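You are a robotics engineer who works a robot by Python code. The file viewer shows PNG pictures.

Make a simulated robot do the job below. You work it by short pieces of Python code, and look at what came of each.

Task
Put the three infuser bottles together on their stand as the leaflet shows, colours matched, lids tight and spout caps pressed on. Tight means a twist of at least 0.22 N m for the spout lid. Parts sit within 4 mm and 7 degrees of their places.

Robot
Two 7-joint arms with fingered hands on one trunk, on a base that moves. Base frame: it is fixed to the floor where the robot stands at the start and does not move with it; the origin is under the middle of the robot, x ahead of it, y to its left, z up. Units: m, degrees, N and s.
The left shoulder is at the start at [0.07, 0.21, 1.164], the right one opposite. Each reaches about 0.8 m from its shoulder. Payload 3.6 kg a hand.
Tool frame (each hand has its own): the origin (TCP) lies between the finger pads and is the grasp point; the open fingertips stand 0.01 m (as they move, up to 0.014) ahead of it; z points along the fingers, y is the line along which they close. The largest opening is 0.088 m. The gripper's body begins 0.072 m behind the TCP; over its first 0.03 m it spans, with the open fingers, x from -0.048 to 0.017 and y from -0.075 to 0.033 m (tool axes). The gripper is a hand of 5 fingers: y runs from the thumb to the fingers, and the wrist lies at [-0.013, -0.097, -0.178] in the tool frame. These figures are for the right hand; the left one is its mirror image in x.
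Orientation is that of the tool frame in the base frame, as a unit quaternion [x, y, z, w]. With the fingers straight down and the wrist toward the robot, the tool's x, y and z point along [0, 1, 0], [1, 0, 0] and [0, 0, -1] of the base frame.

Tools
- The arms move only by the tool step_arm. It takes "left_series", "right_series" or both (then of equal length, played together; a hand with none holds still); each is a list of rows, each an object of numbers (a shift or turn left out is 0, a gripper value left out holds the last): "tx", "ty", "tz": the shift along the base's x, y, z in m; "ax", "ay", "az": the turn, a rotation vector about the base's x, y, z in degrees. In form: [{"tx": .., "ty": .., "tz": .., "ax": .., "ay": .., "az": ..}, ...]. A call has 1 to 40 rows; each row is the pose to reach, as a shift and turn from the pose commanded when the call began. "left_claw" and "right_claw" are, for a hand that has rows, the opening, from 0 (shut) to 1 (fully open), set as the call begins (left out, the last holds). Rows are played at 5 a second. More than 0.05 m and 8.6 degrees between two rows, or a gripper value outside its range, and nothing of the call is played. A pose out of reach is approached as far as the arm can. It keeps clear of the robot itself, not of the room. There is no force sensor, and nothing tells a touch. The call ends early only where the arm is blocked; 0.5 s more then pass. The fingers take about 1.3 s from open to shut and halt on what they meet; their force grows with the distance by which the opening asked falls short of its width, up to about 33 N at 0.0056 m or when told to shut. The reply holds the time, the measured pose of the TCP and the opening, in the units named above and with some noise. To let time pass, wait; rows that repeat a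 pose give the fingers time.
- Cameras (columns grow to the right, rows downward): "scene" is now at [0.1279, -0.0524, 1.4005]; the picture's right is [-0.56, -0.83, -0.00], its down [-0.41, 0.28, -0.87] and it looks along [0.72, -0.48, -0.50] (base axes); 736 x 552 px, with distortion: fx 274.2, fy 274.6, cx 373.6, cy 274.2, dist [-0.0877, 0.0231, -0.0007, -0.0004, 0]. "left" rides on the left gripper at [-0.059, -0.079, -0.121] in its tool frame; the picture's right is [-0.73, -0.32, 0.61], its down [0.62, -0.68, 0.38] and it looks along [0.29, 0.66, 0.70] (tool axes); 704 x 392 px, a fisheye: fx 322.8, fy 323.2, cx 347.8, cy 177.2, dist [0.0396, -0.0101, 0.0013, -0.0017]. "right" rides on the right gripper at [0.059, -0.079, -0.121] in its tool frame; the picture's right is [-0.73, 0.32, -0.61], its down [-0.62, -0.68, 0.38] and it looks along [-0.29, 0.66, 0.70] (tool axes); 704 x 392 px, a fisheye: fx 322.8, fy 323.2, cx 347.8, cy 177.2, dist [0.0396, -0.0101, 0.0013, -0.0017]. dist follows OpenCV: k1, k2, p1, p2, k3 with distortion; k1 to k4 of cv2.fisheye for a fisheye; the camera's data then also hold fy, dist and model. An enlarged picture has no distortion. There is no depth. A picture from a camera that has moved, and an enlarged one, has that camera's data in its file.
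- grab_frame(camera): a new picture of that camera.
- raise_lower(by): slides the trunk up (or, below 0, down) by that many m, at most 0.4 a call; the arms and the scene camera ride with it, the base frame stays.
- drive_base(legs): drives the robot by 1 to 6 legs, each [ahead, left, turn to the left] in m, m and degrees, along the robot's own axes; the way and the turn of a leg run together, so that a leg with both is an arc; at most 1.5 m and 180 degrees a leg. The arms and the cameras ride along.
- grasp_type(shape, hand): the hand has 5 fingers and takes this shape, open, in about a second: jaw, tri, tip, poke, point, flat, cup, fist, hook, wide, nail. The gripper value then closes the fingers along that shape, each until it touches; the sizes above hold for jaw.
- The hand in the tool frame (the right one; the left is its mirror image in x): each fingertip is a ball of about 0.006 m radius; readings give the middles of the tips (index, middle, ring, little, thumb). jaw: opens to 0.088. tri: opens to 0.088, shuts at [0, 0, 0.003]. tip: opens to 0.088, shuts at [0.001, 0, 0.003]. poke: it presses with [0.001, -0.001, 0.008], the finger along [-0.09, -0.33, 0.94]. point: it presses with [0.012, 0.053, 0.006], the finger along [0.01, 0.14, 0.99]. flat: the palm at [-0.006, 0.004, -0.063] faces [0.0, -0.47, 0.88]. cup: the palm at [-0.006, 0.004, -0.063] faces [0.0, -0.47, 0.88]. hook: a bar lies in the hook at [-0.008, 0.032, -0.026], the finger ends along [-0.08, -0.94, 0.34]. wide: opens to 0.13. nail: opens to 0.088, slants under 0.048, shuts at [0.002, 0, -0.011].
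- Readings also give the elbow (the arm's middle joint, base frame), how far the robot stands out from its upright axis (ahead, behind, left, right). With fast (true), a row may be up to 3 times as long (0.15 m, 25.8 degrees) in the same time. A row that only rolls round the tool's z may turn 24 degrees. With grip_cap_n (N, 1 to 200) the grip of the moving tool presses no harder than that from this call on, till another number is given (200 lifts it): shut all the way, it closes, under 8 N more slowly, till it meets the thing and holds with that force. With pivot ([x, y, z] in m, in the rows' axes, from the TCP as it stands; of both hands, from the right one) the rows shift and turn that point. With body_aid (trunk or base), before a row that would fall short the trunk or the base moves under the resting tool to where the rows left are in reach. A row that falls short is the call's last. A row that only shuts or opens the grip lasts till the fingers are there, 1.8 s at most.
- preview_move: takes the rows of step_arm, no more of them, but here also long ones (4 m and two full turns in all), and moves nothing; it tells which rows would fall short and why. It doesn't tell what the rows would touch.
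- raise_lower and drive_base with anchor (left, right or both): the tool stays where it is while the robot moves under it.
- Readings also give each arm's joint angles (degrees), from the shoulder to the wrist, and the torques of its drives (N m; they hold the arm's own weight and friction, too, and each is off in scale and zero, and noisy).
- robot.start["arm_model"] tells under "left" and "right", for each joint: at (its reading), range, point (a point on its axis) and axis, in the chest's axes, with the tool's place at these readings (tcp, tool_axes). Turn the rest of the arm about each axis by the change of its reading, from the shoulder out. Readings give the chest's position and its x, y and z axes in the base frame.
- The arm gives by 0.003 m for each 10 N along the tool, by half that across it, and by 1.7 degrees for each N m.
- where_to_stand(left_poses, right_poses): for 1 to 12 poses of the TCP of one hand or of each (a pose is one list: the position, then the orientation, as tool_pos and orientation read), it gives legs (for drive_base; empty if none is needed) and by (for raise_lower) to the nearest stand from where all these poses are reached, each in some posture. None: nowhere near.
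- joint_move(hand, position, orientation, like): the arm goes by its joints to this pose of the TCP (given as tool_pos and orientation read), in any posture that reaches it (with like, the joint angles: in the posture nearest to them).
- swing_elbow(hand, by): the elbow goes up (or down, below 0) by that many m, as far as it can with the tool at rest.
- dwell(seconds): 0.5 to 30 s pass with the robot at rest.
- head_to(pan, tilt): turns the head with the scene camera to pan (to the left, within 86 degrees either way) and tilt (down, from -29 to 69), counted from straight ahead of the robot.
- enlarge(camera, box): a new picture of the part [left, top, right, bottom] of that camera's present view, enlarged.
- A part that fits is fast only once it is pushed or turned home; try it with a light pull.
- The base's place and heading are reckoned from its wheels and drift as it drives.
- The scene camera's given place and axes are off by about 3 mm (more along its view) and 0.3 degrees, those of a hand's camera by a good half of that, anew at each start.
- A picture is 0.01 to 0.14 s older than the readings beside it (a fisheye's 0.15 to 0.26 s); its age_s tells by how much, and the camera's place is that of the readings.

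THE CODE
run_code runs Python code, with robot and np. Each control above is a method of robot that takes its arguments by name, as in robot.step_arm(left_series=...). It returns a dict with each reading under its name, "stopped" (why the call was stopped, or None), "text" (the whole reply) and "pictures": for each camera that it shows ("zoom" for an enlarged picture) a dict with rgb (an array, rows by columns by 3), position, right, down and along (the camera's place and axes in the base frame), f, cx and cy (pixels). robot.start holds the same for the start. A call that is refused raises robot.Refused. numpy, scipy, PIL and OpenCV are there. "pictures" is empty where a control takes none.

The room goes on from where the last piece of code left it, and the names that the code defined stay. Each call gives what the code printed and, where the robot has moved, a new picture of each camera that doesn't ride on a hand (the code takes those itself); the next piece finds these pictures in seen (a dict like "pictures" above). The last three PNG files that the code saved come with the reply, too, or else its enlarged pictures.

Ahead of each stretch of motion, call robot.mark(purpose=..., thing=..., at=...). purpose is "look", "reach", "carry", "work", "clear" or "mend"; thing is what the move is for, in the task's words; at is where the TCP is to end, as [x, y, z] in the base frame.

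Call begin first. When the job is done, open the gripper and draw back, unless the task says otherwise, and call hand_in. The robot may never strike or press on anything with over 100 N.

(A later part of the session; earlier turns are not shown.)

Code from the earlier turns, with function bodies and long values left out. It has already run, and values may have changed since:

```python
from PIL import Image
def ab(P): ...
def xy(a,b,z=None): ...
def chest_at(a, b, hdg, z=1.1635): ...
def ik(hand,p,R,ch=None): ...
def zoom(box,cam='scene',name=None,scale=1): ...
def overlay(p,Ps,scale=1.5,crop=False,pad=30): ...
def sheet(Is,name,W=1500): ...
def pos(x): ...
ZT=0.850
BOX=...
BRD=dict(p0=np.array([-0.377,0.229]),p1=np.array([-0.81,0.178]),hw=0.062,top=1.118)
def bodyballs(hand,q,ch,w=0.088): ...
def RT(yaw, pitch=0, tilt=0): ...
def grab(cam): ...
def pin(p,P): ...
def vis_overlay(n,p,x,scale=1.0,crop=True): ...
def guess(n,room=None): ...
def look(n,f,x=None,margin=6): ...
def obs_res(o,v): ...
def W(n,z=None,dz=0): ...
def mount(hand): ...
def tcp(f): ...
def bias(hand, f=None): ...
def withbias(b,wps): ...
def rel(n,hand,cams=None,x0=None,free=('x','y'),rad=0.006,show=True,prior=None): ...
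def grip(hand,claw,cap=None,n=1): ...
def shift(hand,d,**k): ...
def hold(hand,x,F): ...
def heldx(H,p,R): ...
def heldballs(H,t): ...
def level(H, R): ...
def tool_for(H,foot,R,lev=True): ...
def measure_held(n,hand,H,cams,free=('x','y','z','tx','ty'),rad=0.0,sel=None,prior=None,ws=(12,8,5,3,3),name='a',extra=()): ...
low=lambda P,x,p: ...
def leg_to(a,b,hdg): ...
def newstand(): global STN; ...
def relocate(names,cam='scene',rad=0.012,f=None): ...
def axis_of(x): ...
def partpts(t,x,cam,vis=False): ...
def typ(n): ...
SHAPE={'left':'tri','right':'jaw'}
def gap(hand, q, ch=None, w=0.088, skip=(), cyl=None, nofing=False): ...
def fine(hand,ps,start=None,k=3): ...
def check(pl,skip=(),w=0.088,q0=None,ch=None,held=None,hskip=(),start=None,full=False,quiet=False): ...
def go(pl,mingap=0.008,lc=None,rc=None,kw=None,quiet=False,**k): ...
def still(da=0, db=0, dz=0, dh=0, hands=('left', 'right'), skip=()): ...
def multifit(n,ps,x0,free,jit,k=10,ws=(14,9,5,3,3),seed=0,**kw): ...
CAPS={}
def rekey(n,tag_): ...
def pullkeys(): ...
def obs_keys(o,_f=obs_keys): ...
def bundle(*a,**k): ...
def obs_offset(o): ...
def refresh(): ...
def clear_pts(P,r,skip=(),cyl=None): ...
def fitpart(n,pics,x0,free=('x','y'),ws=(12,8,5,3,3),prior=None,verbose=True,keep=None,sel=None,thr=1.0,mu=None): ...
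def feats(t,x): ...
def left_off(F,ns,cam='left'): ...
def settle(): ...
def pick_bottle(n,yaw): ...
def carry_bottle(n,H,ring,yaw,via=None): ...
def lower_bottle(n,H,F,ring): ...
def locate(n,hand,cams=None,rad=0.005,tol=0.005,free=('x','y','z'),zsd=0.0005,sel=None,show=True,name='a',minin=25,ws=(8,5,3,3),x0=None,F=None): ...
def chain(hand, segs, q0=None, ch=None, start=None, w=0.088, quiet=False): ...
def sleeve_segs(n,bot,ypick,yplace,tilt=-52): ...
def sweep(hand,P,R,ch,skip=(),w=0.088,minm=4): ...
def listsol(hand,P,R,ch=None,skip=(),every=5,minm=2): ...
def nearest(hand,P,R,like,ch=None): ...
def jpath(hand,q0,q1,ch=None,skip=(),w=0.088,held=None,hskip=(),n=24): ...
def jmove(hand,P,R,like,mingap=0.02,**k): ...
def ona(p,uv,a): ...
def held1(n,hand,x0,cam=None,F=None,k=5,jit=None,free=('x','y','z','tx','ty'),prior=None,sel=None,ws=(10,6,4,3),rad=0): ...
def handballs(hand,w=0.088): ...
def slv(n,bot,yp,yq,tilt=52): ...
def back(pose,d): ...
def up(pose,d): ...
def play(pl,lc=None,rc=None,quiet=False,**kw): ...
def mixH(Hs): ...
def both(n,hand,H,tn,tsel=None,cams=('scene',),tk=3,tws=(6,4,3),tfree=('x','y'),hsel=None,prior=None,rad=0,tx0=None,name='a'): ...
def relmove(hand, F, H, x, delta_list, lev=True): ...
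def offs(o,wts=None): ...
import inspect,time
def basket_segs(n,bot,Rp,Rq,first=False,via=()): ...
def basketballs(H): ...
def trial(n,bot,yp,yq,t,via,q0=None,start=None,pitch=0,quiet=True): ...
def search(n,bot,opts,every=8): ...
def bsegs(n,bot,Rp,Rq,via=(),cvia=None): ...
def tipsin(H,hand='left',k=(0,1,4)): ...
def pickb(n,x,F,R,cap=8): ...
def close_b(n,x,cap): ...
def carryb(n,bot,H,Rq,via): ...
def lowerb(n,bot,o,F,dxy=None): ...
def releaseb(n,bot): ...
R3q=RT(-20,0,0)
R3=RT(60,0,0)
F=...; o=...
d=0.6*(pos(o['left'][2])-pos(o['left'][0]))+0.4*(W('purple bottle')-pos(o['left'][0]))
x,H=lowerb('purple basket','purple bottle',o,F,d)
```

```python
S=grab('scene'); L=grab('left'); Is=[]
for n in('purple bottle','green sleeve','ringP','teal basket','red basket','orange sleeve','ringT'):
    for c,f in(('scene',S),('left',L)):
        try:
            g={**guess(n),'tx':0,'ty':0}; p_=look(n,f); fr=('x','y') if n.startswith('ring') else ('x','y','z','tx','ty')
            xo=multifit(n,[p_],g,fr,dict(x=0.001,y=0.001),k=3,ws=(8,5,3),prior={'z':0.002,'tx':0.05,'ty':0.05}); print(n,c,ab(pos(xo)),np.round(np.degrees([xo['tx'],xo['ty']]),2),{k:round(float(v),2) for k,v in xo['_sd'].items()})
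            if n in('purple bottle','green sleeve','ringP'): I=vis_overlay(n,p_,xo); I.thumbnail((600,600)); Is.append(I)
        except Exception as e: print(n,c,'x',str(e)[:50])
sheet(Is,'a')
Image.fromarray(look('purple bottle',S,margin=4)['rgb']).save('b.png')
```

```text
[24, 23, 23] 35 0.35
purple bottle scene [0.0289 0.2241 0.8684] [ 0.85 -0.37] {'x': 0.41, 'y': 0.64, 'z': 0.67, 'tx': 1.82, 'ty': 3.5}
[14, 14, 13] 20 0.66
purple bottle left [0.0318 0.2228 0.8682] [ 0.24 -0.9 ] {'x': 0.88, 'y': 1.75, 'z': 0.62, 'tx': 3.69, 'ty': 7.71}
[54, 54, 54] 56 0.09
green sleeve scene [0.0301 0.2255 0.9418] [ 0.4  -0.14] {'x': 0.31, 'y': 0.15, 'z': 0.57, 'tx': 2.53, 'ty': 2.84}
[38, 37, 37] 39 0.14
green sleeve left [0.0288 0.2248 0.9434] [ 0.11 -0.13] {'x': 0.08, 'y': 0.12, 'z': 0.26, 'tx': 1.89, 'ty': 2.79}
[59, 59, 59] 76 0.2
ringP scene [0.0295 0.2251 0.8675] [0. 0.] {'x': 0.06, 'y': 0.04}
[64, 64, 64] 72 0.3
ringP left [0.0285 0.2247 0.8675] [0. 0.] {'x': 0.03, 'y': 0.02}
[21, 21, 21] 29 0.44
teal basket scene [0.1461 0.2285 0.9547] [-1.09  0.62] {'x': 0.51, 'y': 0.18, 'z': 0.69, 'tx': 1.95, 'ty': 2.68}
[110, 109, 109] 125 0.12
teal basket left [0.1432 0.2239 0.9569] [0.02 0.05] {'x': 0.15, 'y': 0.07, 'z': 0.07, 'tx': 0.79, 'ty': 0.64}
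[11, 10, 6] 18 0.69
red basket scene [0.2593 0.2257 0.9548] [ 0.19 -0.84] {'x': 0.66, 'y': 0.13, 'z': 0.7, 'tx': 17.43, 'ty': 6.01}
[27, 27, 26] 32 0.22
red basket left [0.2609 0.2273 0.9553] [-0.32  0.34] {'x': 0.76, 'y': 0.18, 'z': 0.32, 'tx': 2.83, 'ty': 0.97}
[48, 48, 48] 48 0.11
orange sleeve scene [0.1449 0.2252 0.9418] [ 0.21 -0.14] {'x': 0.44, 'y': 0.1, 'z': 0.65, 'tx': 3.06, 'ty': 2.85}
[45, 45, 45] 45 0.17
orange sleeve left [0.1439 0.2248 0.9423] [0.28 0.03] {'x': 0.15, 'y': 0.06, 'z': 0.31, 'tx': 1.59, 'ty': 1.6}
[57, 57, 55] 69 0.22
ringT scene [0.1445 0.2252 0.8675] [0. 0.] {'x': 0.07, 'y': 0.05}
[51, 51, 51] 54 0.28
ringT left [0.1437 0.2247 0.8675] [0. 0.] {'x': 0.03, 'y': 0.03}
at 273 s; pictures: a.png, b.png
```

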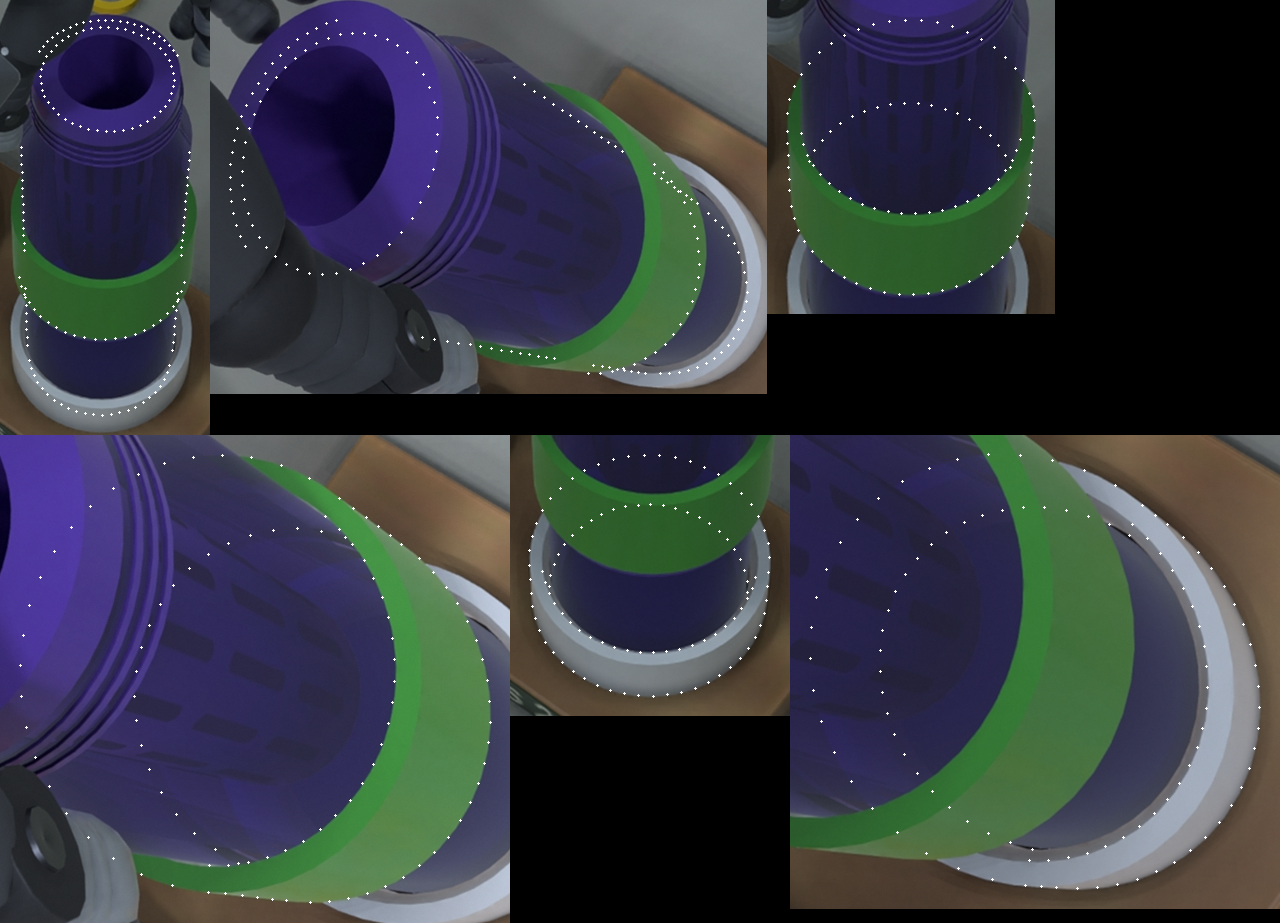

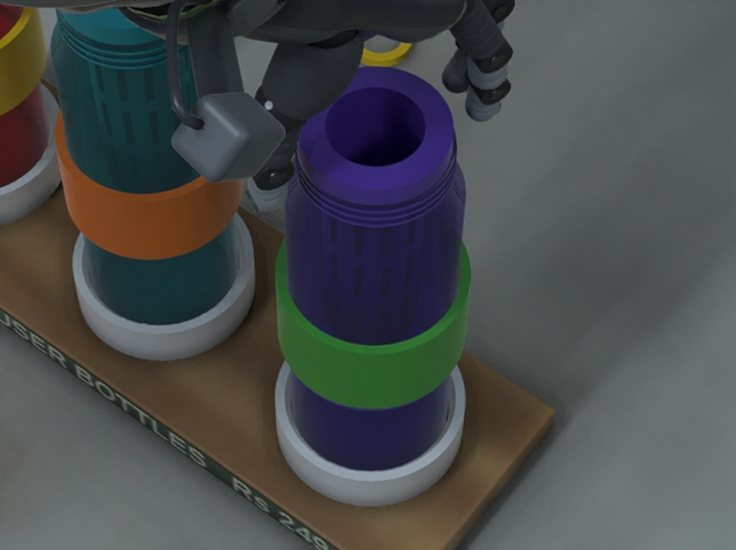

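```python
def handgap(hand,P,R,w=0.03,skip=()):
    B,N=handballs(hand,w); N=np.array(N); X=ab(R.apply(B[:,:3])+P); k=~np.isin(N,('finger','thumb')); g,n,i=clear_pts(X[k],B[k,3],skip); return g,n,N[k][i]
SH0=dict(SHAPE); SHAPE['left']='tip'; SHAPE['right']='tip'
for n in('disc1','disc2','disc3'):
    for hd,sg in(('left',1),('right',-1)):
        print(n,hd)
        for t in(0,15,25,35,45):
            print('  tilt',t,' '.join('%d:%.0f%s'%(y,(g:=handgap(hd,W(n,dz=0.019),RT(y,0,sg*t),skip=(n,)))[0]*1000,g[1][:3] if g[0]<0.015 else '') for y in range(-120,121,20)))
SHAPE.update(SH0)
S=grab('scene'); Is=[Image.fromarray(look(n,S,margin=25)['rgb']) for n in('disc1','disc2','disc3')]
sheet(Is,'a')
```

```text
disc1 left
  tilt 0 -120:-16she -100:-16she -80:-15she -60:6she -40:31 -20:43 0:43 20:43 40:43 60:25 80:-0she 100:-16she 120:-16she
  tilt 15 -120:-6she -100:-6she -80:-6she -60:-6she -40:11she -20:37 0:37 20:37 40:37 60:37 80:37 100:14she 120:-6she
  tilt 25 -120:6she -100:6she -80:6she -60:6she -40:11she -20:31 0:31 20:31 40:31 60:31 80:31 100:31 120:15
  tilt 35 -120:17 -100:21 -80:14gre -60:19 -40:22 -20:22 0:22 20:22 40:22 60:22 80:22 100:22 120:22
  tilt 45 -120:-2wal -100:13tab -80:6gre -60:13tab -40:13tab -20:13tab 0:13tab 20:13tab 40:13tab 60:13tab 80:13tab 100:13tab 120:13tab
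disc1 right
  tilt 0 -120:-16she -100:-16she -80:-0she -60:25 -40:43 -20:43 0:43 20:43 40:31 60:6she 80:-15she 100:-16she 120:-16she
  tilt 15 -120:-6she -100:14she -80:37 -60:37 -40:37 -20:37 0:37 20:37 40:11she 60:-6she 80:-6she 100:-6she 120:-6she
  tilt 25 -120:15 -100:31 -80:31 -60:31 -40:31 -20:31 0:31 20:31 40:11she 60:6she 80:6she 100:6she 120:6she
  tilt 35 -120:22 -100:22 -80:22 -60:22 -40:22 -20:22 0:22 20:22 40:22 60:14gre 80:20 100:22 120:17
  tilt 45 -120:13tab -100:13tab -80:13tab -60:13tab -40:13tab -20:13tab 0:13tab 20:13tab 40:13tab 60:6gre 80:11gre 100:13tab 120:-2wal
disc2 left
  tilt 0 -120:-16she -100:-16she -80:-16she -60:-16she -40:-16she -20:-14she 0:-9she 20:-10she 40:-15she 60:-16she 80:-16she 100:-16she 120:-16she
  tilt 15 -120:-16wal -100:-6she -80:-6she -60:-6she -40:-6she -20:-6she 0:-1she 20:7she 40:8she 60:0she 80:-6she 100:-6she 120:-6she
  tilt 25 -120:-41wal -100:-19wal -80:6she -60:6she -40:6she -20:6she 0:11she 20:23 40:30 60:25 80:13she 100:6she 120:6she
  tilt 35 -120:-63wal -100:-45wal -80:-11wal -60:23 -40:23 -20:23 0:23 20:23 40:23 60:23 80:23 100:23 120:23
  tilt 45 -120:-82wal -100:-67wal -80:-33wal -60:13tab -40:13tab -20:13tab 0:13tab 20:13tab 40:13tab 60:13tab 80:13tab 100:13tab 120:13tab
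disc2 right
  tilt 0 -120:-16she -100:-16she -80:-16she -60:-16she -40:-15she -20:-10she 0:-9she 20:-14she 40:-16she 60:-16she 80:-16she 100:-16she 120:-16she
  tilt 15 -120:-6she -100:-6she -80:-6she -60:0she -40:8she -20:7she 0:-1she 20:-6she 40:-6she 60:-6she 80:-6she 100:-6she 120:-16wal
  tilt 25 -120:6she -100:6she -80:13she -60:25 -40:30 -20:23 0:11she 20:6she 40:6she 60:6she 80:6she 100:-19wal 120:-41wal
  tilt 35 -120:23 -100:23 -80:23 -60:23 -40:23 -20:22 0:18 20:22 40:23 60:23 80:-11wal 100:-45wal 120:-63wal
  tilt 45 -120:13tab -100:13tab -80:13tab -60:13tab -40:13tab -20:13tab 0:9gre 20:13tab 40:13tab 60:13tab 80:-33wal 100:-67wal 120:-82wal
disc3 left
  tilt 0 -120:-16she -100:-16she -80:-16she -60:-16she -40:-16she -20:-16she 0:-16she 20:-16she 40:-18rac 60:-21rac 80:-33rac 100:-37rac 120:-30rac
  tilt 15 -120:-41wal -100:-17wal -80:-6she -60:-6she -40:-6she -20:-6she 0:-6she 20:-5she 40:-5she 60:-6she 80:-25rac 100:-45rac 120:-53rac
  tilt 25 -120:-66wal -100:-45wal -80:-11wal -60:6she -40:6she -20:6she 0:6she 20:10she 40:14she 60:10rac 80:-20rac 100:-50rac 120:-67rac
  tilt 35 -120:-88wal -100:-70wal -80:-36wal -60:9wal -40:23 -20:23 0:23 20:23 40:23 60:20 80:-15rac 100:-55rac 120:-80rac
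  tilt 45 -120:-107wal -100:-92wal -80:-58wal -60:-10wal -40:13tab -20:13tab 0:13tab 20:13tab 40:11tra 60:4tra 80:-12rac 100:-58rac 120:-91rac
disc3 right
  tilt 0 -120:-16she -100:-16she -80:-16she -60:-16she -40:-16she -20:-16she 0:-16she 20:-16she 40:-13she 60:-30rac 80:-37rac 100:-33rac 120:-28bra
  tilt 15 -120:-6she -100:-6she -80:-6she -60:-6she -40:-5she -20:-5she 0:-6she 20:-28rac 40:-47rac 60:-53rac 80:-45rac 100:-34bra 120:-50bra
  tilt 25 -120:6she -100:6she -80:6she -60:11she -40:14she -20:10she 0:-26rac 20:-54rac 40:-68rac 60:-67rac 80:-50rac 100:-45wal 120:-66wal
  tilt 35 -120:7tra -100:6tra -80:11tra -60:20 -40:23 -20:-12rac 0:-52rac 20:-79rac 40:-88rac 60:-80rac 80:-55rac 100:-70wal 120:-88wal
  tilt 45 -120:-3tra -100:-5tra -80:-1tra -60:4tra -40:11tra -20:-33rac 0:-75rac 20:-100rac 40:-105rac 60:-91rac 80:-58wal 100:-92wal 120:-107wal
at 273 s; pictures: a.png
```

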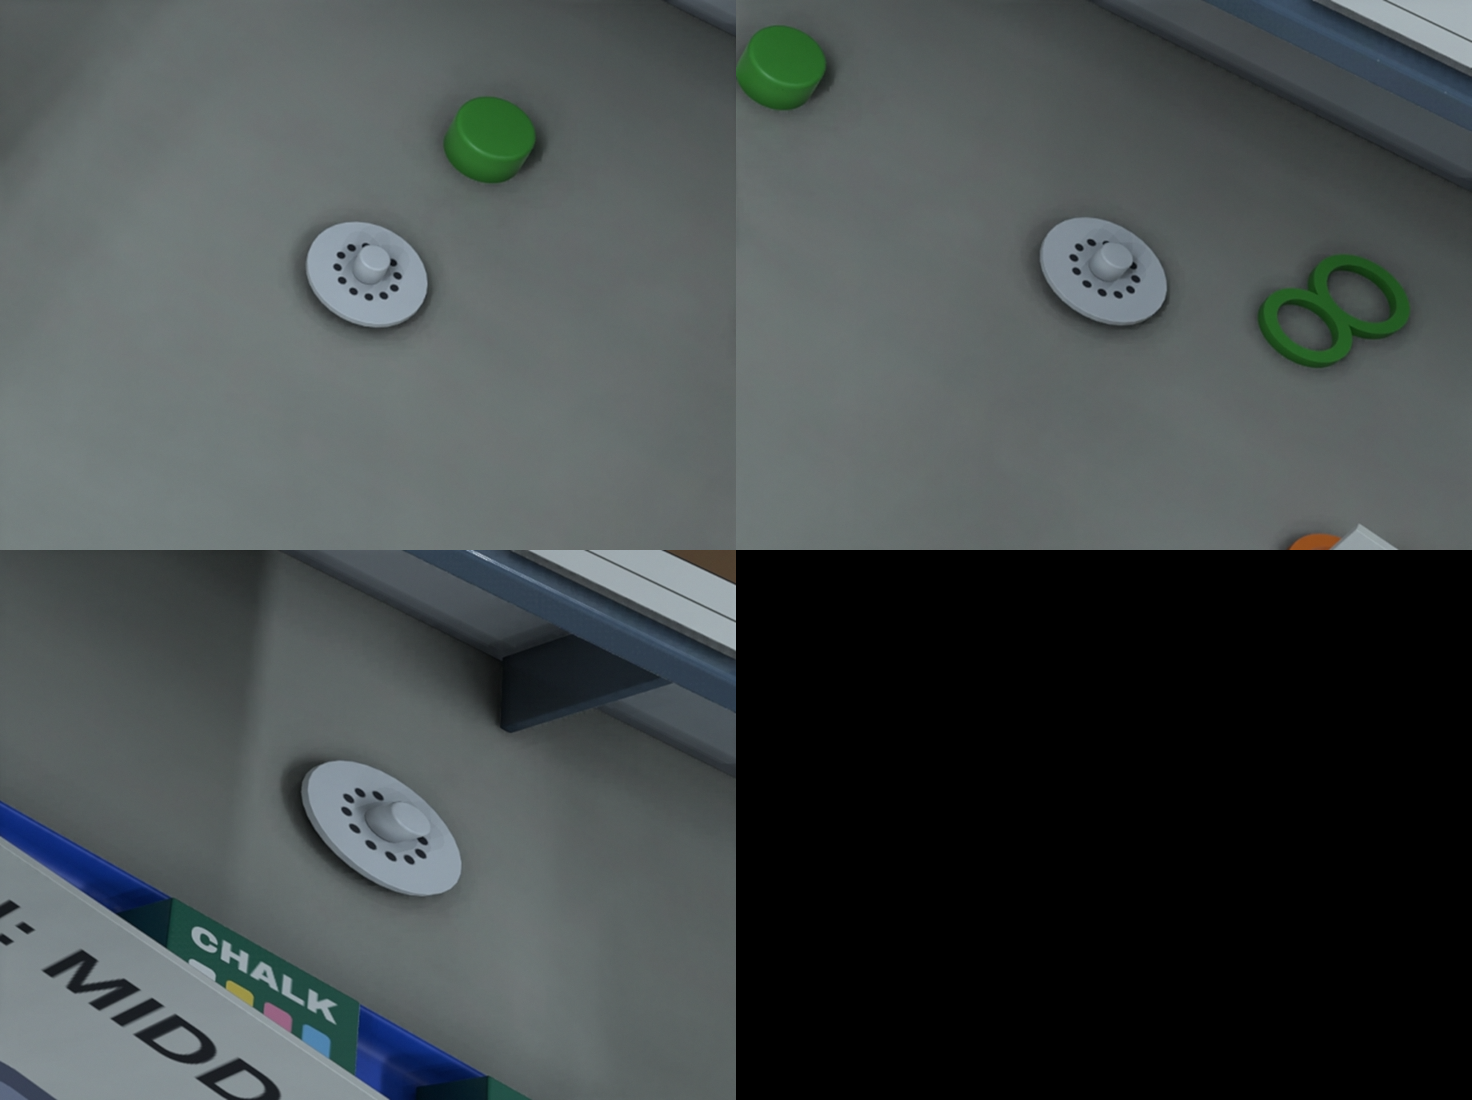

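```python
SHAPE['left']='tip'; SHAPE['right']='tip'
t0=time.time(); res=[]
def bestq(hand,P,R,ch,skip=(),sub=4,w=0.03):
    sol,d=ik(hand,P,R,ch)
    if len(sol)==0: return None
    sol=sol[sol[:,7]>5]; out=[]
    for s in sol[::sub]:
        X,N=bodyballs(hand,s[:7],ch,w); N=np.array(N); k=(N=='fore')|(N=='upper'); g,n,i=clear_pts(ab(X[k,:3]),X[k,3],skip); out.append((min(s[7]/600,g),g,n,s))
    return max(out,key=lambda o:o[0]) if out else None
for a in(-0.44,-0.35):
  for b in(-0.08,0.0,0.04):
    for hdg in(-45,-25,0,20):
      for z in(1.2,1.3):
        ch=chest_at(a,b,hdg,z)
        for hd,ors in(('left',[(y,t) for y in(-40,-20,0,20,40) for t in(35,)]),('right',[(y,t) for y in(-75,-60,-45,-30) for t in(-35,)])):
            for y,t in ors:
                r=bestq(hd,W('disc3',dz=0.019),RT(y,0,t),ch,skip=('disc3',))
                if r: res.append((r[0],r[1],r[2],hd,a,b,hdg,z,y,t,np.round(r[3][:8]).astype(int).tolist()))
SHAPE.update(SH0)
res.sort(key=lambda r:-r[0])
for hd in('left','right'):
    for r in [r for r in res if r[3]==hd][:18]: print('%.0f g%.0f'%(r[0]*1000,r[1]*1000),r[2:])
print(time.time()-t0)
```

```text
29 g29 ('shelf', 'left', -0.35, 0.04, -45, 1.2, -40, 35, [26, 2, -12, 84, 25, -63, 28, 18])
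29 g29 ('shelf', 'left', -0.35, 0.0, -45, 1.2, -40, 35, [33, 12, -20, 76, 35, -57, 32, 24])
29 g29 ('shelf', 'left', -0.35, 0.04, -45, 1.2, -20, 35, [24, 6, -24, 91, 5, -62, 63, 19])
29 g29 ('shelf', 'left', -0.35, 0.04, -45, 1.3, -20, 35, [21, 4, -24, 74, 2, -44, 63, 27])
29 g29 ('shelf', 'left', -0.35, 0.0, -45, 1.2, -20, 35, [32, 15, -32, 84, 14, -57, 69, 24])
28 g28 ('shelf', 'left', -0.35, 0.04, -45, 1.3, 0, 35, [24, 5, -36, 74, -19, -56, 101, 25])
28 g28 ('shelf', 'left', -0.44, 0.04, -25, 1.2, -40, 35, [38, 11, -46, 81, 42, -53, 38, 28])
28 g28 ('shelf', 'left', -0.44, 0.04, -25, 1.2, -20, 35, [35, 10, -50, 89, 17, -58, 71, 23])
28 g28 ('shelf', 'left', -0.35, 0.0, -25, 1.2, -20, 35, [50, -4, -55, 56, 22, -45, 69, 19])
28 g28 ('shelf', 'left', -0.35, 0.0, -25, 1.2, 0, 35, [53, -6, -65, 58, 6, -57, 104, 17])
27 g27 ('board', 'left', -0.35, 0.0, -45, 1.3, 0, 35, [28, 6, -35, 68, -15, -51, 99, 29])
26 g26 ('board', 'left', -0.44, 0.04, -45, 1.3, 0, 35, [11, 17, -33, 94, -15, -59, 99, 22])
26 g28 ('shelf', 'left', -0.35, 0.04, -25, 1.2, -40, 35, [45, -7, -42, 57, -142, 48, -148, 16])
26 g28 ('shelf', 'left', -0.35, 0.04, -25, 1.2, -20, 35, [41, -7, -47, 66, 11, -52, 67, 16])
26 g26 ('shelf', 'left', -0.44, 0.04, -25, 1.3, 0, 35, [30, 4, -58, 74, -10, -53, 103, 27])
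25 g25 ('board', 'left', -0.44, 0.0, -25, 1.2, -20, 35, [43, 14, -57, 82, 25, -51, 73, 30])
25 g25 ('shelf', 'left', -0.35, 0.0, -45, 1.3, -20, 35, [26, 6, -23, 67, 8, -41, 59, 29])
24 g24 ('board', 'left', -0.35, -0.08, -45, 1.2, -20, 35, [46, 23, -43, 67, 29, -46, 68, 35])
27 g27 ('shelf', 'right', -0.35, -0.08, 20, 1.2, -45, -35, [-42, 116, -26, 99, -29, -30, -144, 24])
23 g23 ('shelf', 'right', -0.35, -0.08, 0, 1.3, -45, -35, [74, -6, 126, 72, -17, -49, -63, 17])
23 g23 ('board', 'right', -0.44, 0.04, -45, 1.2, -75, -35, [93, -7, -131, 84, -143, 58, -12, 16])
22 g24 ('shelf', 'right', -0.35, -0.08, 20, 1.2, -60, -35, [-44, 117, -21, 104, -1, -38, -159, 13])
21 g21 ('board', 'right', -0.35, 0.0, -25, 1.2, -75, -35, [94, 24, -134, 90, -149, 54, -12, 13])
19 g28 ('shelf', 'right', -0.44, 0.04, -45, 1.3, -75, -35, [76, -11, -135, 67, -152, 53, -11, 12])
19 g19 ('board', 'right', -0.35, -0.08, 0, 1.2, -75, -35, [95, 53, -136, 93, -152, 55, -13, 11])
19 g19 ('shelf', 'right', -0.35, -0.08, 0, 1.2, -45, -35, [92, -8, 129, 89, -29, -53, -64, 15])
18 g18 ('shelf', 'right', -0.44, -0.08, 20, 1.3, -60, -35, [68, -12, 123, 97, 2, -46, -49, 11])
18 g18 ('board', 'right', -0.35, 0.04, -45, 1.3, -75, -35, [77, -4, -136, 61, -153, 41, -14, 11])
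17 g22 ('shelf', 'right', -0.35, -0.08, 0, 1.3, -60, -35, [74, -13, 126, 77, -8, -37, -57, 10])
17 g17 ('shelf', 'right', -0.35, 0.0, 20, 1.2, -60, -35, [-25, 113, -42, 118, -11, -48, -157, 15])
17 g17 ('board', 'right', -0.44, -0.08, 20, 1.3, -45, -35, [62, -8, 117, 94, -1, -61, -50, 15])
17 g17 ('rack', 'right', -0.35, -0.08, 0, 1.3, -30, -35, [71, 0, 123, 64, -25, -59, -65, 22])
16 g26 ('rack', 'right', -0.35, 0.04, -25, 1.2, -75, -35, [95, 30, -135, 100, -154, 59, -10, 10])
16 g16 ('shelf', 'right', -0.35, -0.08, 0, 1.2, -60, -35, [95, -12, 135, 93, -19, -39, -64, 11])
16 g18 ('rack', 'right', -0.35, -0.08, 20, 1.3, -45, -35, [56, 82, -113, 83, 154, 25, 9, 10])
16 g16 ('shelf', 'right', -0.35, 0.0, 20, 1.2, -45, -35, [-30, 117, -46, 113, 144, 42, 38, 20])
14.482166051864624
at 273 s; pictures: none, as the robot has not moved
```

```python
def basegap2(a,b,hdg):
    t=np.radians(hdg); f=np.array([np.sin(t),np.cos(t)]); l=np.array([np.cos(t),-np.sin(t)]); g=9
    for ca,cb in((0.036,-0.04),(-0.72,0.04)):
      for da in(-0.018,0.018):
        for db in(-0.018,0.018):
            d=np.array([ca+da-a,cb+db-b]); q=np.abs([d@f,d@l])-0.232+0.06; g=min(g,np.linalg.norm(np.maximum(q,0))+min(q.max(),0)-0.06)
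    return g
SHAPE['left']='tip'
t0=time.time(); res=[]
def bestor(hand,P,ors,ch,skip=()):
    out=[]
    for y,t in ors:
        R=RT(y,0,t); hg=handgap(hand,P,R,skip=skip)[0]
        if hg<0.012: continue
        r=bestq(hand,P,R,ch,skip,sub=5)
        if r: out.append((r[0],y,t,r[3]))
    return max(out,key=lambda o:o[0]) if out else (-1,0,0,np.zeros(8))
for a in(-0.42,-0.35,-0.3):
  for b in(-0.1,-0.05,0.0):
    for hdg in(-35,-20,-5):
      if basegap2(a,b,hdg)<0.025: continue
      for z in(1.22,1.3):
        ch=chest_at(a,b,hdg,z); row=[]
        row.append(bestor('left',W('disc3',dz=0.019),[(y,35) for y in(-30,-15,0)],ch,('disc3',)))
        if row[0][0]<0.012: continue
        row.append(bestor('left',W('disc2',dz=0.019),[(y,32) for y in(-15,10,35)],ch,('disc2',)))
        row.append(bestor('left',W('disc1',dz=0.019),[(y,t) for y in(0,25,50) for t in(0,32)],ch,('disc1',)))
        for bt in('purple','teal','red'): row.append(bestor('left',W(bt+' bottle',dz=0.206+0.014),[(y,33) for y in(0,30,60,90,120)],ch,(bt+' basket',)))
        res.append((min(r[0] for r in row),(a,b,hdg,z),row))
SHAPE.update(SH0)
res.sort(key=lambda r:-r[0])
for r in res[:16]: print('%.0f'%(r[0]*1000),r[1],' | '.join('%.0f y%d t%d'%(x[0]*1000,x[1],x[2]) for x in r[2]))
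for x in res[0][2]: print(np.round(x[3][:8]).astype(int).tolist())
print(time.time()-t0)
```

```text
-1000 (-0.35, -0.05, -35, 1.22) 23 y0 t35 | 28 y10 t32 | 24 y0 t32 | -1000 y0 t0 | 9 y60 t33 | 36 y120 t33
-1000 (-0.35, 0.0, -35, 1.22) 29 y-30 t35 | 23 y-15 t32 | 14 y0 t32 | -1000 y0 t0 | -1000 y0 t0 | 35 y120 t33
-1000 (-0.35, 0.0, -35, 1.3) 15 y-15 t35 | 38 y35 t32 | 36 y0 t32 | -1000 y0 t0 | 11 y60 t33 | 38 y120 t33
-1000 (-0.35, 0.0, -20, 1.22) 15 y-15 t35 | 21 y-15 t32 | 16 y0 t32 | -1000 y0 t0 | -1000 y0 t0 | 21 y90 t33
-1000 (-0.3, -0.05, -35, 1.22) 14 y-15 t35 | 21 y10 t32 | 17 y0 t32 | -1000 y0 t0 | 9 y60 t33 | 24 y90 t33
[51, 6, -58, 59, 7, -53, 103, 28]
[-16, 20, 11, 125, 13, -64, 60, 17]
[-46, 119, -42, 130, -56, -58, -155, 14]
[0, 0, 0, 0, 0, 0, 0, 0]
[0, 139, -141, 124, 95, 74, 84, 6]
[148, 47, 63, 122, -49, -41, -51, 22]
3.1320221424102783
at 273 s; pictures: none, as the robot has not moved
```

```python
SHAPE['left']='tip'; SHAPE['right']='tip'
t0=time.time(); res=[]
for a in(-0.40,-0.33,-0.27):
  for b in(-0.2,-0.14,-0.08,-0.02):
    for hdg in(-15,0,15,30):
      if basegap2(a,b,hdg)<0.025: continue
      for z in(1.2,1.28):
        ch=chest_at(a,b,hdg,z); row={}
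        row['d3L']=bestor('left',W('disc3',dz=0.019),[(y,35) for y in(-30,-10)],ch,('disc3',))
        row['d3R']=bestor('right',W('disc3',dz=0.019),[(y,-35) for y in(-70,-55,-40)],ch,('disc3',))
        row['d2L']=bestor('left',W('disc2',dz=0.019),[(y,32) for y in(-15,10,35)],ch,('disc2',))
        row['d1L']=bestor('left',W('disc1',dz=0.019),[(y,t) for y in(0,30) for t in(0,32)],ch,('disc1',))
        for bt in('purple','teal','red'): row[bt[0]+'L']=bestor('left',W(bt+' bottle',dz=0.206+0.014),[(y,33) for y in(0,30,60,90)],ch,(bt+' basket',))
        row['pR']=bestor('right',W('purple bottle',dz=0.206+0.014),[(y,-35) for y in(-30,0,30,60)],ch,('purple basket',))
        res.append(((a,b,hdg,z),row))
SHAPE.update(SH0)
def sc(row): return min(row['d2L'][0],row['d1L'][0],sorted([row['pL'][0],row['tL'][0],row['rL'][0]])[1])
res.sort(key=lambda r:-min(sc(r[1]),max(r[1]['d3L'][0],r[1]['d3R'][0])))
for k,row in res[:14]: print(k,' '.join('%s:%s'%(n,'-' if x[0]<-0.5 else '%.0f/%d'%(x[0]*1000,x[1])) for n,x in row.items()))
print()
res.sort(key=lambda r:-sc(r[1]))
for k,row in res[:10]: print(k,' '.join('%s:%s'%(n,'-' if x[0]<-0.5 else '%.0f/%d'%(x[0]*1000,x[1])) for n,x in row.items()))
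print(time.time()-t0)
```

```text
(-0.27, -0.02, 15, 1.28) d3L:- d3R:35/-40 d2L:28/10 d1L:37/30 pL:- tL:34/0 rL:53/0 pR:44/60
(-0.4, -0.14, 15, 1.28) d3L:- d3R:27/-55 d2L:34/35 d1L:56/30 pL:50/0 tL:73/30 rL:84/60 pR:14/30
(-0.33, -0.08, 15, 1.2) d3L:- d3R:28/-40 d2L:33/35 d1L:25/0 pL:27/0 tL:43/0 rL:58/30 pR:36/60
(-0.4, -0.14, 0, 1.28) d3L:- d3R:25/-40 d2L:49/35 d1L:53/30 pL:54/0 tL:51/30 rL:58/30 pR:-
(-0.27, -0.08, 15, 1.2) d3L:- d3R:34/-40 d2L:24/10 d1L:35/0 pL:11/0 tL:44/0 rL:55/30 pR:53/60
(-0.27, -0.08, 0, 1.28) d3L:- d3R:24/-55 d2L:34/10 d1L:38/30 pL:- tL:38/0 rL:48/0 pR:24/60
(-0.27, -0.08, 15, 1.28) d3L:- d3R:33/-40 d2L:23/10 d1L:40/30 pL:12/0 tL:45/0 rL:56/0 pR:54/60
(-0.33, -0.02, 30, 1.28) d3L:- d3R:23/-55 d2L:23/10 d1L:43/30 pL:29/0 tL:49/0 rL:65/30 pR:49/60
(-0.33, -0.02, 15, 1.2) d3L:- d3R:22/-40 d2L:28/35 d1L:31/0 pL:15/0 tL:42/0 rL:56/30 pR:30/60
(-0.33, -0.02, 30, 1.2) d3L:- d3R:22/-55 d2L:23/10 d1L:35/0 pL:28/0 tL:39/0 rL:60/30 pR:51/60
(-0.27, -0.02, 0, 1.28) d3L:- d3R:24/-40 d2L:34/10 d1L:39/30 pL:- tL:22/0 rL:36/0 pR:22/60
(-0.4, -0.14, 0, 1.2) d3L:- d3R:22/-40 d2L:45/35 d1L:34/30 pL:46/0 tL:48/30 rL:60/90 pR:-
(-0.27, -0.02, 15, 1.2) d3L:- d3R:36/-40 d2L:22/-15 d1L:32/0 pL:- tL:33/0 rL:46/30 pR:47/60
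(-0.33, -0.08, -15, 1.28) d3L:- d3R:22/-40 d2L:34/10 d1L:42/30 pL:12/0 tL:21/0 rL:30/30 pR:-

(-0.4, -0.2, 0, 1.28) d3L:- d3R:-1/-55 d2L:49/35 d1L:61/30 pL:59/0 tL:67/30 rL:70/60 pR:-
(-0.4, -0.14, 0, 1.28) d3L:- d3R:25/-40 d2L:49/35 d1L:53/30 pL:54/0 tL:51/30 rL:58/30 pR:-
(-0.4, -0.08, 15, 1.28) d3L:- d3R:14/-55 d2L:46/35 d1L:51/30 pL:50/0 tL:61/30 rL:76/60 pR:12/60
(-0.33, -0.14, 0, 1.28) d3L:- d3R:19/-70 d2L:47/35 d1L:44/30 pL:32/0 tL:51/0 rL:54/30 pR:-
(-0.4, -0.14, 15, 1.2) d3L:- d3R:20/-40 d2L:44/35 d1L:42/0 pL:49/0 tL:72/30 rL:75/60 pR:14/30
(-0.33, -0.2, -15, 1.28) d3L:- d3R:- d2L:49/35 d1L:48/30 pL:37/0 tL:42/0 rL:47/90 pR:-
(-0.4, -0.2, -15, 1.28) d3L:- d3R:- d2L:49/35 d1L:57/30 pL:38/0 tL:42/60 rL:63/90 pR:-
(-0.4, -0.2, 0, 1.2) d3L:- d3R:-7/-55 d2L:49/35 d1L:41/0 pL:51/0 tL:63/30 rL:66/60 pR:-
(-0.33, -0.2, 0, 1.2) d3L:- d3R:-14/-70 d2L:48/35 d1L:39/0 pL:46/0 tL:52/30 rL:60/30 pR:-
(-0.4, -0.14, -15, 1.28) d3L:- d3R:0/-55 d2L:39/35 d1L:55/30 pL:23/0 tL:39/0 rL:54/90 pR:-
96.903400182724
at 273 s; pictures: none, as the robot has not moved
```

```python
SHAPE['left']='tip'; SHAPE['right']='tip'
def room(hand,P,R,ch,every=3):
    sol,d=ik(hand,P,R,ch); print(hand,'d %.3f'%d,'hand gap %.0f'%(handgap(hand,P,R,skip=('disc3',))[0]*1000))
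    for s in sol[sol[:,7]>3][::every]:
        X,N=bodyballs(hand,s[:7],ch,0.03); N=np.array(N); k=(N=='fore')|(N=='upper'); g=clear_pts(ab(X[k,:3]),X[k,3])
        if g[0]>-0.01 and s[5]<0: print('  ',np.round(s[:7]).astype(int).tolist(),'m%.0f'%s[7],'elbow',np.round(ab(s[8:]),2),'gap %.0f'%(g[0]*1000),g[1])
P=W('disc3',dz=0.019)
room('right',P,RT(-45,0,-35),chest_at(-0.31,-0.08,15,1.24),2)
room('left',P,RT(-15,0,35),chest_at(-0.35,0.0,-35,1.25),2)
room('left',P,RT(-15,0,35),chest_at(-0.37,0.04,-35,1.25),2)
SHAPE.update(SH0)
print(basegap2(-0.35,0,-35),basegap2(-0.37,0.04,-35),basegap2(-0.31,-0.08,15))
```

```text
right d 0.478 hand gap 23
   [69, 8, 114, 86, -16, -68, -50] m13 elbow [-0.49  0.32  1.12] gap -10 board
   [72, 9, 118, 86, -19, -67, -54] m14 elbow [-0.49  0.33  1.14] gap 2 board
   [76, 11, 121, 86, -21, -65, -59] m16 elbow [-0.5   0.33  1.15] gap 4 shelf
   [79, 13, 125, 86, -24, -64, -63] m17 elbow [-0.51  0.34  1.17] gap 1 shelf
   [83, 16, 129, 86, -26, -62, -67] m18 elbow [-0.52  0.34  1.19] gap 0 shelf
   [86, 18, 132, 86, -29, -60, -71] m15 elbow [-0.53  0.34  1.2 ] gap 1 shelf
   [89, 21, 136, 86, -31, -58, -75] m11 elbow [-0.55  0.34  1.21] gap 1 shelf
   [92, 24, 139, 86, -33, -56, -80] m8 elbow [-0.56  0.34  1.23] gap 2 shelf
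   [95, 27, 143, 86, -35, -54, -84] m4 elbow [-0.58  0.34  1.24] gap 4 shelf
   [67, 86, -112, 86, -3, -16, 160] m12 elbow [-0.78  0.16  1.21] gap 10 board
   [13, 85, -54, 86, 6, -17, 145] m27 elbow [-0.78  0.15  1.2 ] gap -3 board
left d 0.537 hand gap 23
   [32, -6, -25, 64, 0, -47, 60] m17 elbow [-0.36  0.3   1.01] gap 1 board
   [33, -3, -30, 64, 2, -47, 65] m20 elbow [-0.35  0.31  1.01] gap 15 board
   [35, 0, -35, 64, 4, -47, 69] m23 elbow [-0.34  0.33  1.01] gap 27 board
   [37, 2, -41, 64, 6, -47, 74] m25 elbow [-0.34  0.34  1.02] gap 28 shelf
   [39, 4, -46, 64, 8, -46, 78] m27 elbow [-0.33  0.35  1.02] gap 28 shelf
   [42, 6, -51, 64, 10, -46, 83] m29 elbow [-0.33  0.36  1.03] gap 17 shelf
   [44, 8, -57, 64, 12, -45, 87] m31 elbow [-0.33  0.37  1.04] gap 4 shelf
left d 0.503 hand gap 23
   [22, -7, -23, 78, -5, -52, 59] m16 elbow [-0.36  0.3   0.98] gap -5 board
   [24, -4, -28, 78, -3, -52, 63] m19 elbow [-0.35  0.32  0.98] gap 12 board
   [26, -1, -33, 78, -1, -53, 68] m22 elbow [-0.34  0.33  0.98] gap 29 shelf
   [28, 2, -37, 78, 0, -53, 73] m25 elbow [-0.33  0.35  0.99] gap 29 shelf
   [30, 5, -42, 78, 2, -53, 78] m28 elbow [-0.33  0.36  1.  ] gap 28 shelf
   [33, 8, -47, 78, 4, -52, 83] m29 elbow [-0.32  0.38  1.  ] gap 19 shelf
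   [36, 10, -52, 78, 5, -52, 88] m29 elbow [-0.32  0.39  1.01] gap 5 shelf
   [39, 12, -58, 78, 7, -52, 92] m29 elbow [-0.32  0.41  1.02] gap -9 shelf
0.05354985339788505 0.03557542319399261 0.06981216640686824
at 273 s; pictures: none, as the robot has not moved
```

```python
SHAPE['left']='tip'; SHAPE['right']='tip'
def room(hand,P,R,ch,every=3,ming=0.0):
    sol,d=ik(hand,P,R,ch); print(hand,'d %.3f'%d,'hand gap %.0f'%(handgap(hand,P,R,skip=('disc3',))[0]*1000))
    for s in sol[sol[:,7]>3][::every]:
        X,N=bodyballs(hand,s[:7],ch,0.03); N=np.array(N); k=(N=='fore')|(N=='upper'); g=clear_pts(ab(X[k,:3]),X[k,3])
        if g[0]>ming: print('  ',np.round(s[:7]).astype(int).tolist(),'m%.0f'%s[7],'elbow',np.round(ab(s[8:]),2),'gap %.0f'%(g[0]*1000),g[1])
for st in((-0.27,-0.08,15,1.24),(-0.29,-0.1,20,1.24),(-0.31,-0.08,15,1.24)):
    print(st,basegap2(*st[:3])); room('right',P,RT(-42,0,-35),chest_at(*st),2,0.008)
SHAPE.update(SH0)
```

```text
(-0.27, -0.08, 15, 1.24) 0.0311751333553055
right d 0.506 hand gap 23
   [93, 35, 143, 76, -44, -53, -81] m4 elbow [-0.58  0.32  1.23] gap 8 shelf
   [75, 85, -123, 76, -38, -7, -166] m6 elbow [-0.74  0.16  1.21] gap 10 board
   [75, 85, -123, 76, 142, 7, 14] m22 elbow [-0.74  0.16  1.21] gap 10 board
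(-0.29, -0.1, 20, 1.24) 0.030990226407219282
right d 0.504 hand gap 23
   [93, 39, 143, 77, 137, 53, 99] m4 elbow [-0.58  0.32  1.23] gap 8 shelf
   [-62, 106, -7, 77, -59, -21, -122] m4 elbow [-0.71  0.22  1.25] gap 31 shelf
   [-60, 102, -3, 77, -58, -17, -128] m6 elbow [-0.72  0.2   1.25] gap 34 shelf
   [-60, 99, 1, 77, -55, -14, -136] m6 elbow [-0.73  0.19  1.24] gap 36 shelf
   [-62, 95, 8, 77, -50, -11, -147] m4 elbow [-0.74  0.18  1.23] gap 29 board
   [-62, 106, -7, 77, 121, 21, 58] m4 elbow [-0.71  0.22  1.25] gap 31 shelf
   [-60, 102, -3, 77, 122, 17, 52] m6 elbow [-0.72  0.2   1.25] gap 33 shelf
   [-60, 99, 1, 77, 125, 14, 44] m6 elbow [-0.73  0.19  1.24] gap 36 shelf
   [-62, 95, 8, 77, 130, 11, 33] m4 elbow [-0.74  0.18  1.23] gap 29 board
(-0.31, -0.08, 15, 1.24) 0.06981216640686824
right d 0.483 hand gap 23
   [69, 86, -114, 84, -9, -13, 163] m9 elbow [-0.78  0.16  1.21] gap 11 board
at 273 s; pictures: none, as the robot has not moved
```

```python
print(LAST['text'])
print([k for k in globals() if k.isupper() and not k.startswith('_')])
import os; print(sorted(os.listdir('.'))[:100])
Image.fromarray(grab('right')['rgb']).save('a.png')
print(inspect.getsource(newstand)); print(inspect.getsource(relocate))
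```

```text
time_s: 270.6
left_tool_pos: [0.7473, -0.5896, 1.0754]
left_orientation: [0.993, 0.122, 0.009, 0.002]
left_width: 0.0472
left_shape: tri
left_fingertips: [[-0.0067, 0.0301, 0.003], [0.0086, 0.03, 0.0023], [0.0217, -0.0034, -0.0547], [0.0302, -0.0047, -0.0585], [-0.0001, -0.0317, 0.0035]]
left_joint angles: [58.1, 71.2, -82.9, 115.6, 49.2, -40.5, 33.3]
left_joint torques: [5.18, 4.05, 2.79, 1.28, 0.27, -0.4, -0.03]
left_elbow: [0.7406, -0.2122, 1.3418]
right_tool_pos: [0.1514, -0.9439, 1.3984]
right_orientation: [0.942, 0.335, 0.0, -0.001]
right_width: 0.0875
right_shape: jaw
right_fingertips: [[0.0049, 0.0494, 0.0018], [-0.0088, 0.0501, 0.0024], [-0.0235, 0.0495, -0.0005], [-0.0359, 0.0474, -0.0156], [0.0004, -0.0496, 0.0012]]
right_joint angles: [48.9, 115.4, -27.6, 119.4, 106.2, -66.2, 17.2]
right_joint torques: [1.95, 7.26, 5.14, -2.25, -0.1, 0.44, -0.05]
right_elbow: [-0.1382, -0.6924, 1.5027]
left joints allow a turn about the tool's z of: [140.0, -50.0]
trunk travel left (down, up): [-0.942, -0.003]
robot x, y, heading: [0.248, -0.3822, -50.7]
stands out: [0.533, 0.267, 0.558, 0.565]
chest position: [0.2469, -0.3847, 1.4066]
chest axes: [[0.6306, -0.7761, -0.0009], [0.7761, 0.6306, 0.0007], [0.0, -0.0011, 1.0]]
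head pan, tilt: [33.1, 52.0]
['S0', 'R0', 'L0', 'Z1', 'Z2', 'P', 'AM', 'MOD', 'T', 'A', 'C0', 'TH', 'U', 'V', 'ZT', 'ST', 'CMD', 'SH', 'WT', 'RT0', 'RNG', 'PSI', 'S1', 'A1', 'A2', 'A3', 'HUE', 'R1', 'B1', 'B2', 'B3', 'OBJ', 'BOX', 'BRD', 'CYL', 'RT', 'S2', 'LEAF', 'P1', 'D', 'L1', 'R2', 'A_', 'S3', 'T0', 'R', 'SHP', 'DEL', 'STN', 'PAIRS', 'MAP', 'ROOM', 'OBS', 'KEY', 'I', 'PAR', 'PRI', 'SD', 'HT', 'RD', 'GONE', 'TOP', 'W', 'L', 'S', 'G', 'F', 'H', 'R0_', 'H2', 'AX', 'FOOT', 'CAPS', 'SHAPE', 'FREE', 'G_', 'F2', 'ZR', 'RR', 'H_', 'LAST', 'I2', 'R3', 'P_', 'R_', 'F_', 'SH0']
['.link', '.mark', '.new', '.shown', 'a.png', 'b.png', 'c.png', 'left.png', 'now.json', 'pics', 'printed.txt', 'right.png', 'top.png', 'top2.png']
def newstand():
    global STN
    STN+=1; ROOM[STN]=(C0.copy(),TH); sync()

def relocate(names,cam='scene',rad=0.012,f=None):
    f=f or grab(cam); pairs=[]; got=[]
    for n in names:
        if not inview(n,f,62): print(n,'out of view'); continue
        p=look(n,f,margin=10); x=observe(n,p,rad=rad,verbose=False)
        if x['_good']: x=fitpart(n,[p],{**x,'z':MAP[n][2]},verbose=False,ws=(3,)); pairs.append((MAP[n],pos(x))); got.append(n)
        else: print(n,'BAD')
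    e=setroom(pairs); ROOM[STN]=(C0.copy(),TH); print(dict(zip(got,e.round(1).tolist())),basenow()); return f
at 273 s; pictures: a.png
```

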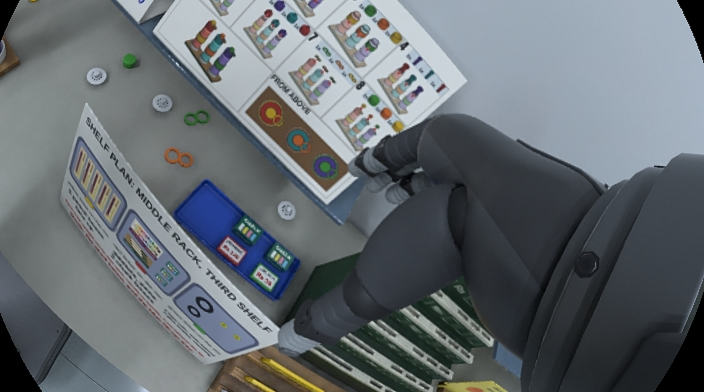

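```python
def edges_box(bx):
    a0,a1,b0,b1,z0,z1=bx; C=[(a,b,z) for a in(a0,a1) for b in(b0,b1) for z in(z0,z1)]; E=[]
    for i in range(8):
        for j in range(i):
            if sum(u!=v for u,v in zip(C[i],C[j]))==1: E+=[xy(*(np.array(C[i])*(1-t)+np.array(C[j])*t)) for t in np.linspace(0,1,25)]
    return np.array(E)
def edges_board():
    p0,p1=BRD['p0'],BRD['p1']; d=(p1-p0)/np.linalg.norm(p1-p0); nn=np.array([-d[1],d[0]]); E=[]
    V_=[[(*(p+s*nn*BRD['hw']),ZT) for s in(-1,1)]+[(*p,BRD['top'])] for p in(p0,p1)]
    for A_,B_ in [(V_[0][i],V_[1][i]) for i in range(3)]+[(V_[k][i],V_[k][(i+1)%3]) for k in(0,1) for i in range(3)]:
        E+=[xy(*(np.array(A_)*(1-t)+np.array(B_)*t)) for t in np.linspace(0,1,25)]
    return np.array(E)
Rr=grab('right'); z=zoom([20,20,420,392],'right')
overlay(z,[edges_box(BOX['tray']),edges_box(BOX['shelf']),edges_board(),edges_box(BOX['bracket2']),edges_box(BOX['rack'])],2.0,False).save('a.png')
```

```text
at 273 s; pictures: a.png
```

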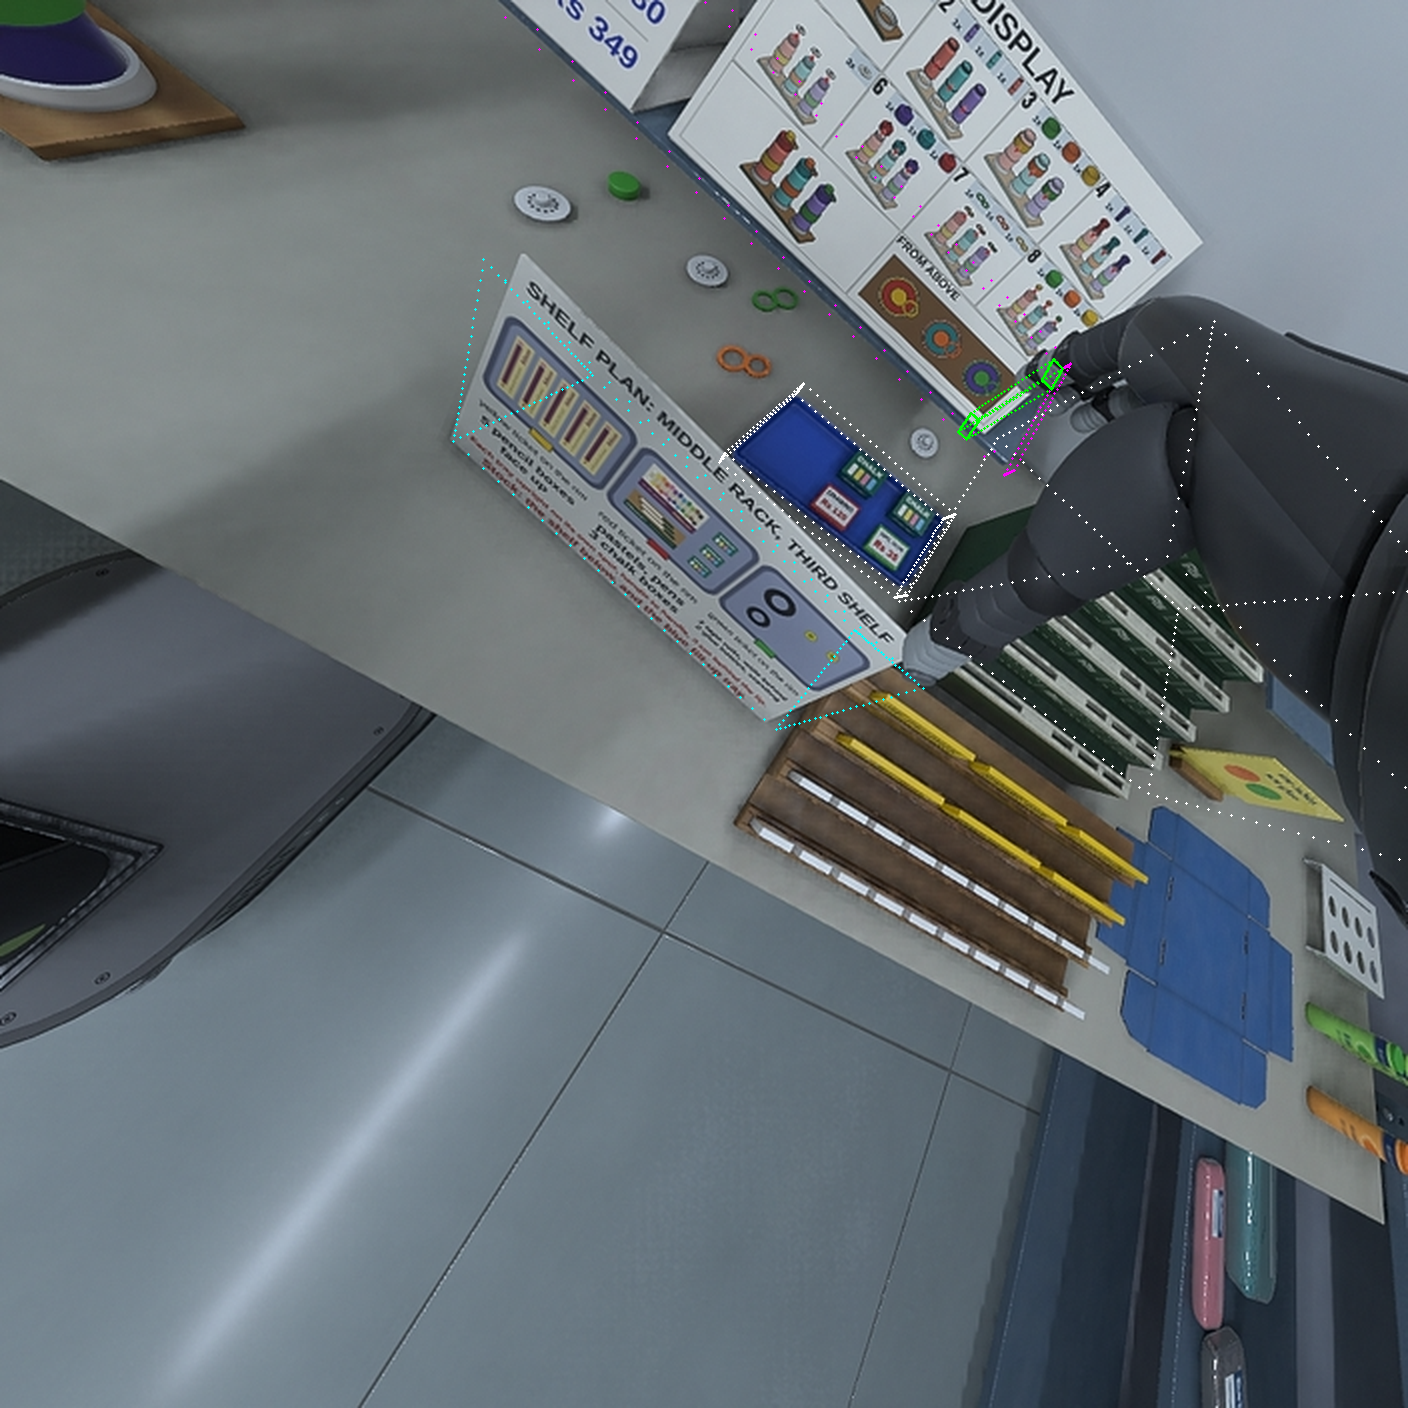

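```python
zs=zoom([470,330,736,552],'scene'); zr=zoom([40,80,340,380],'right'); Lf=grab('left'); zl=zoom([480,0,704,140],'left')
print([q['rgb'].shape for q in (zs,zr,zl)])
overlay(zs,[edges_board()],2.0,False).save('a.png'); overlay(zr,[edges_board()],2.0,False).save('b.png'); overlay(zl,[edges_board()],2.0,False).save('c.png')
```

```text
[(550, 736, 3), (704, 704, 3), (704, 704, 3)]
at 273 s; pictures: a.png, b.png, c.png
```

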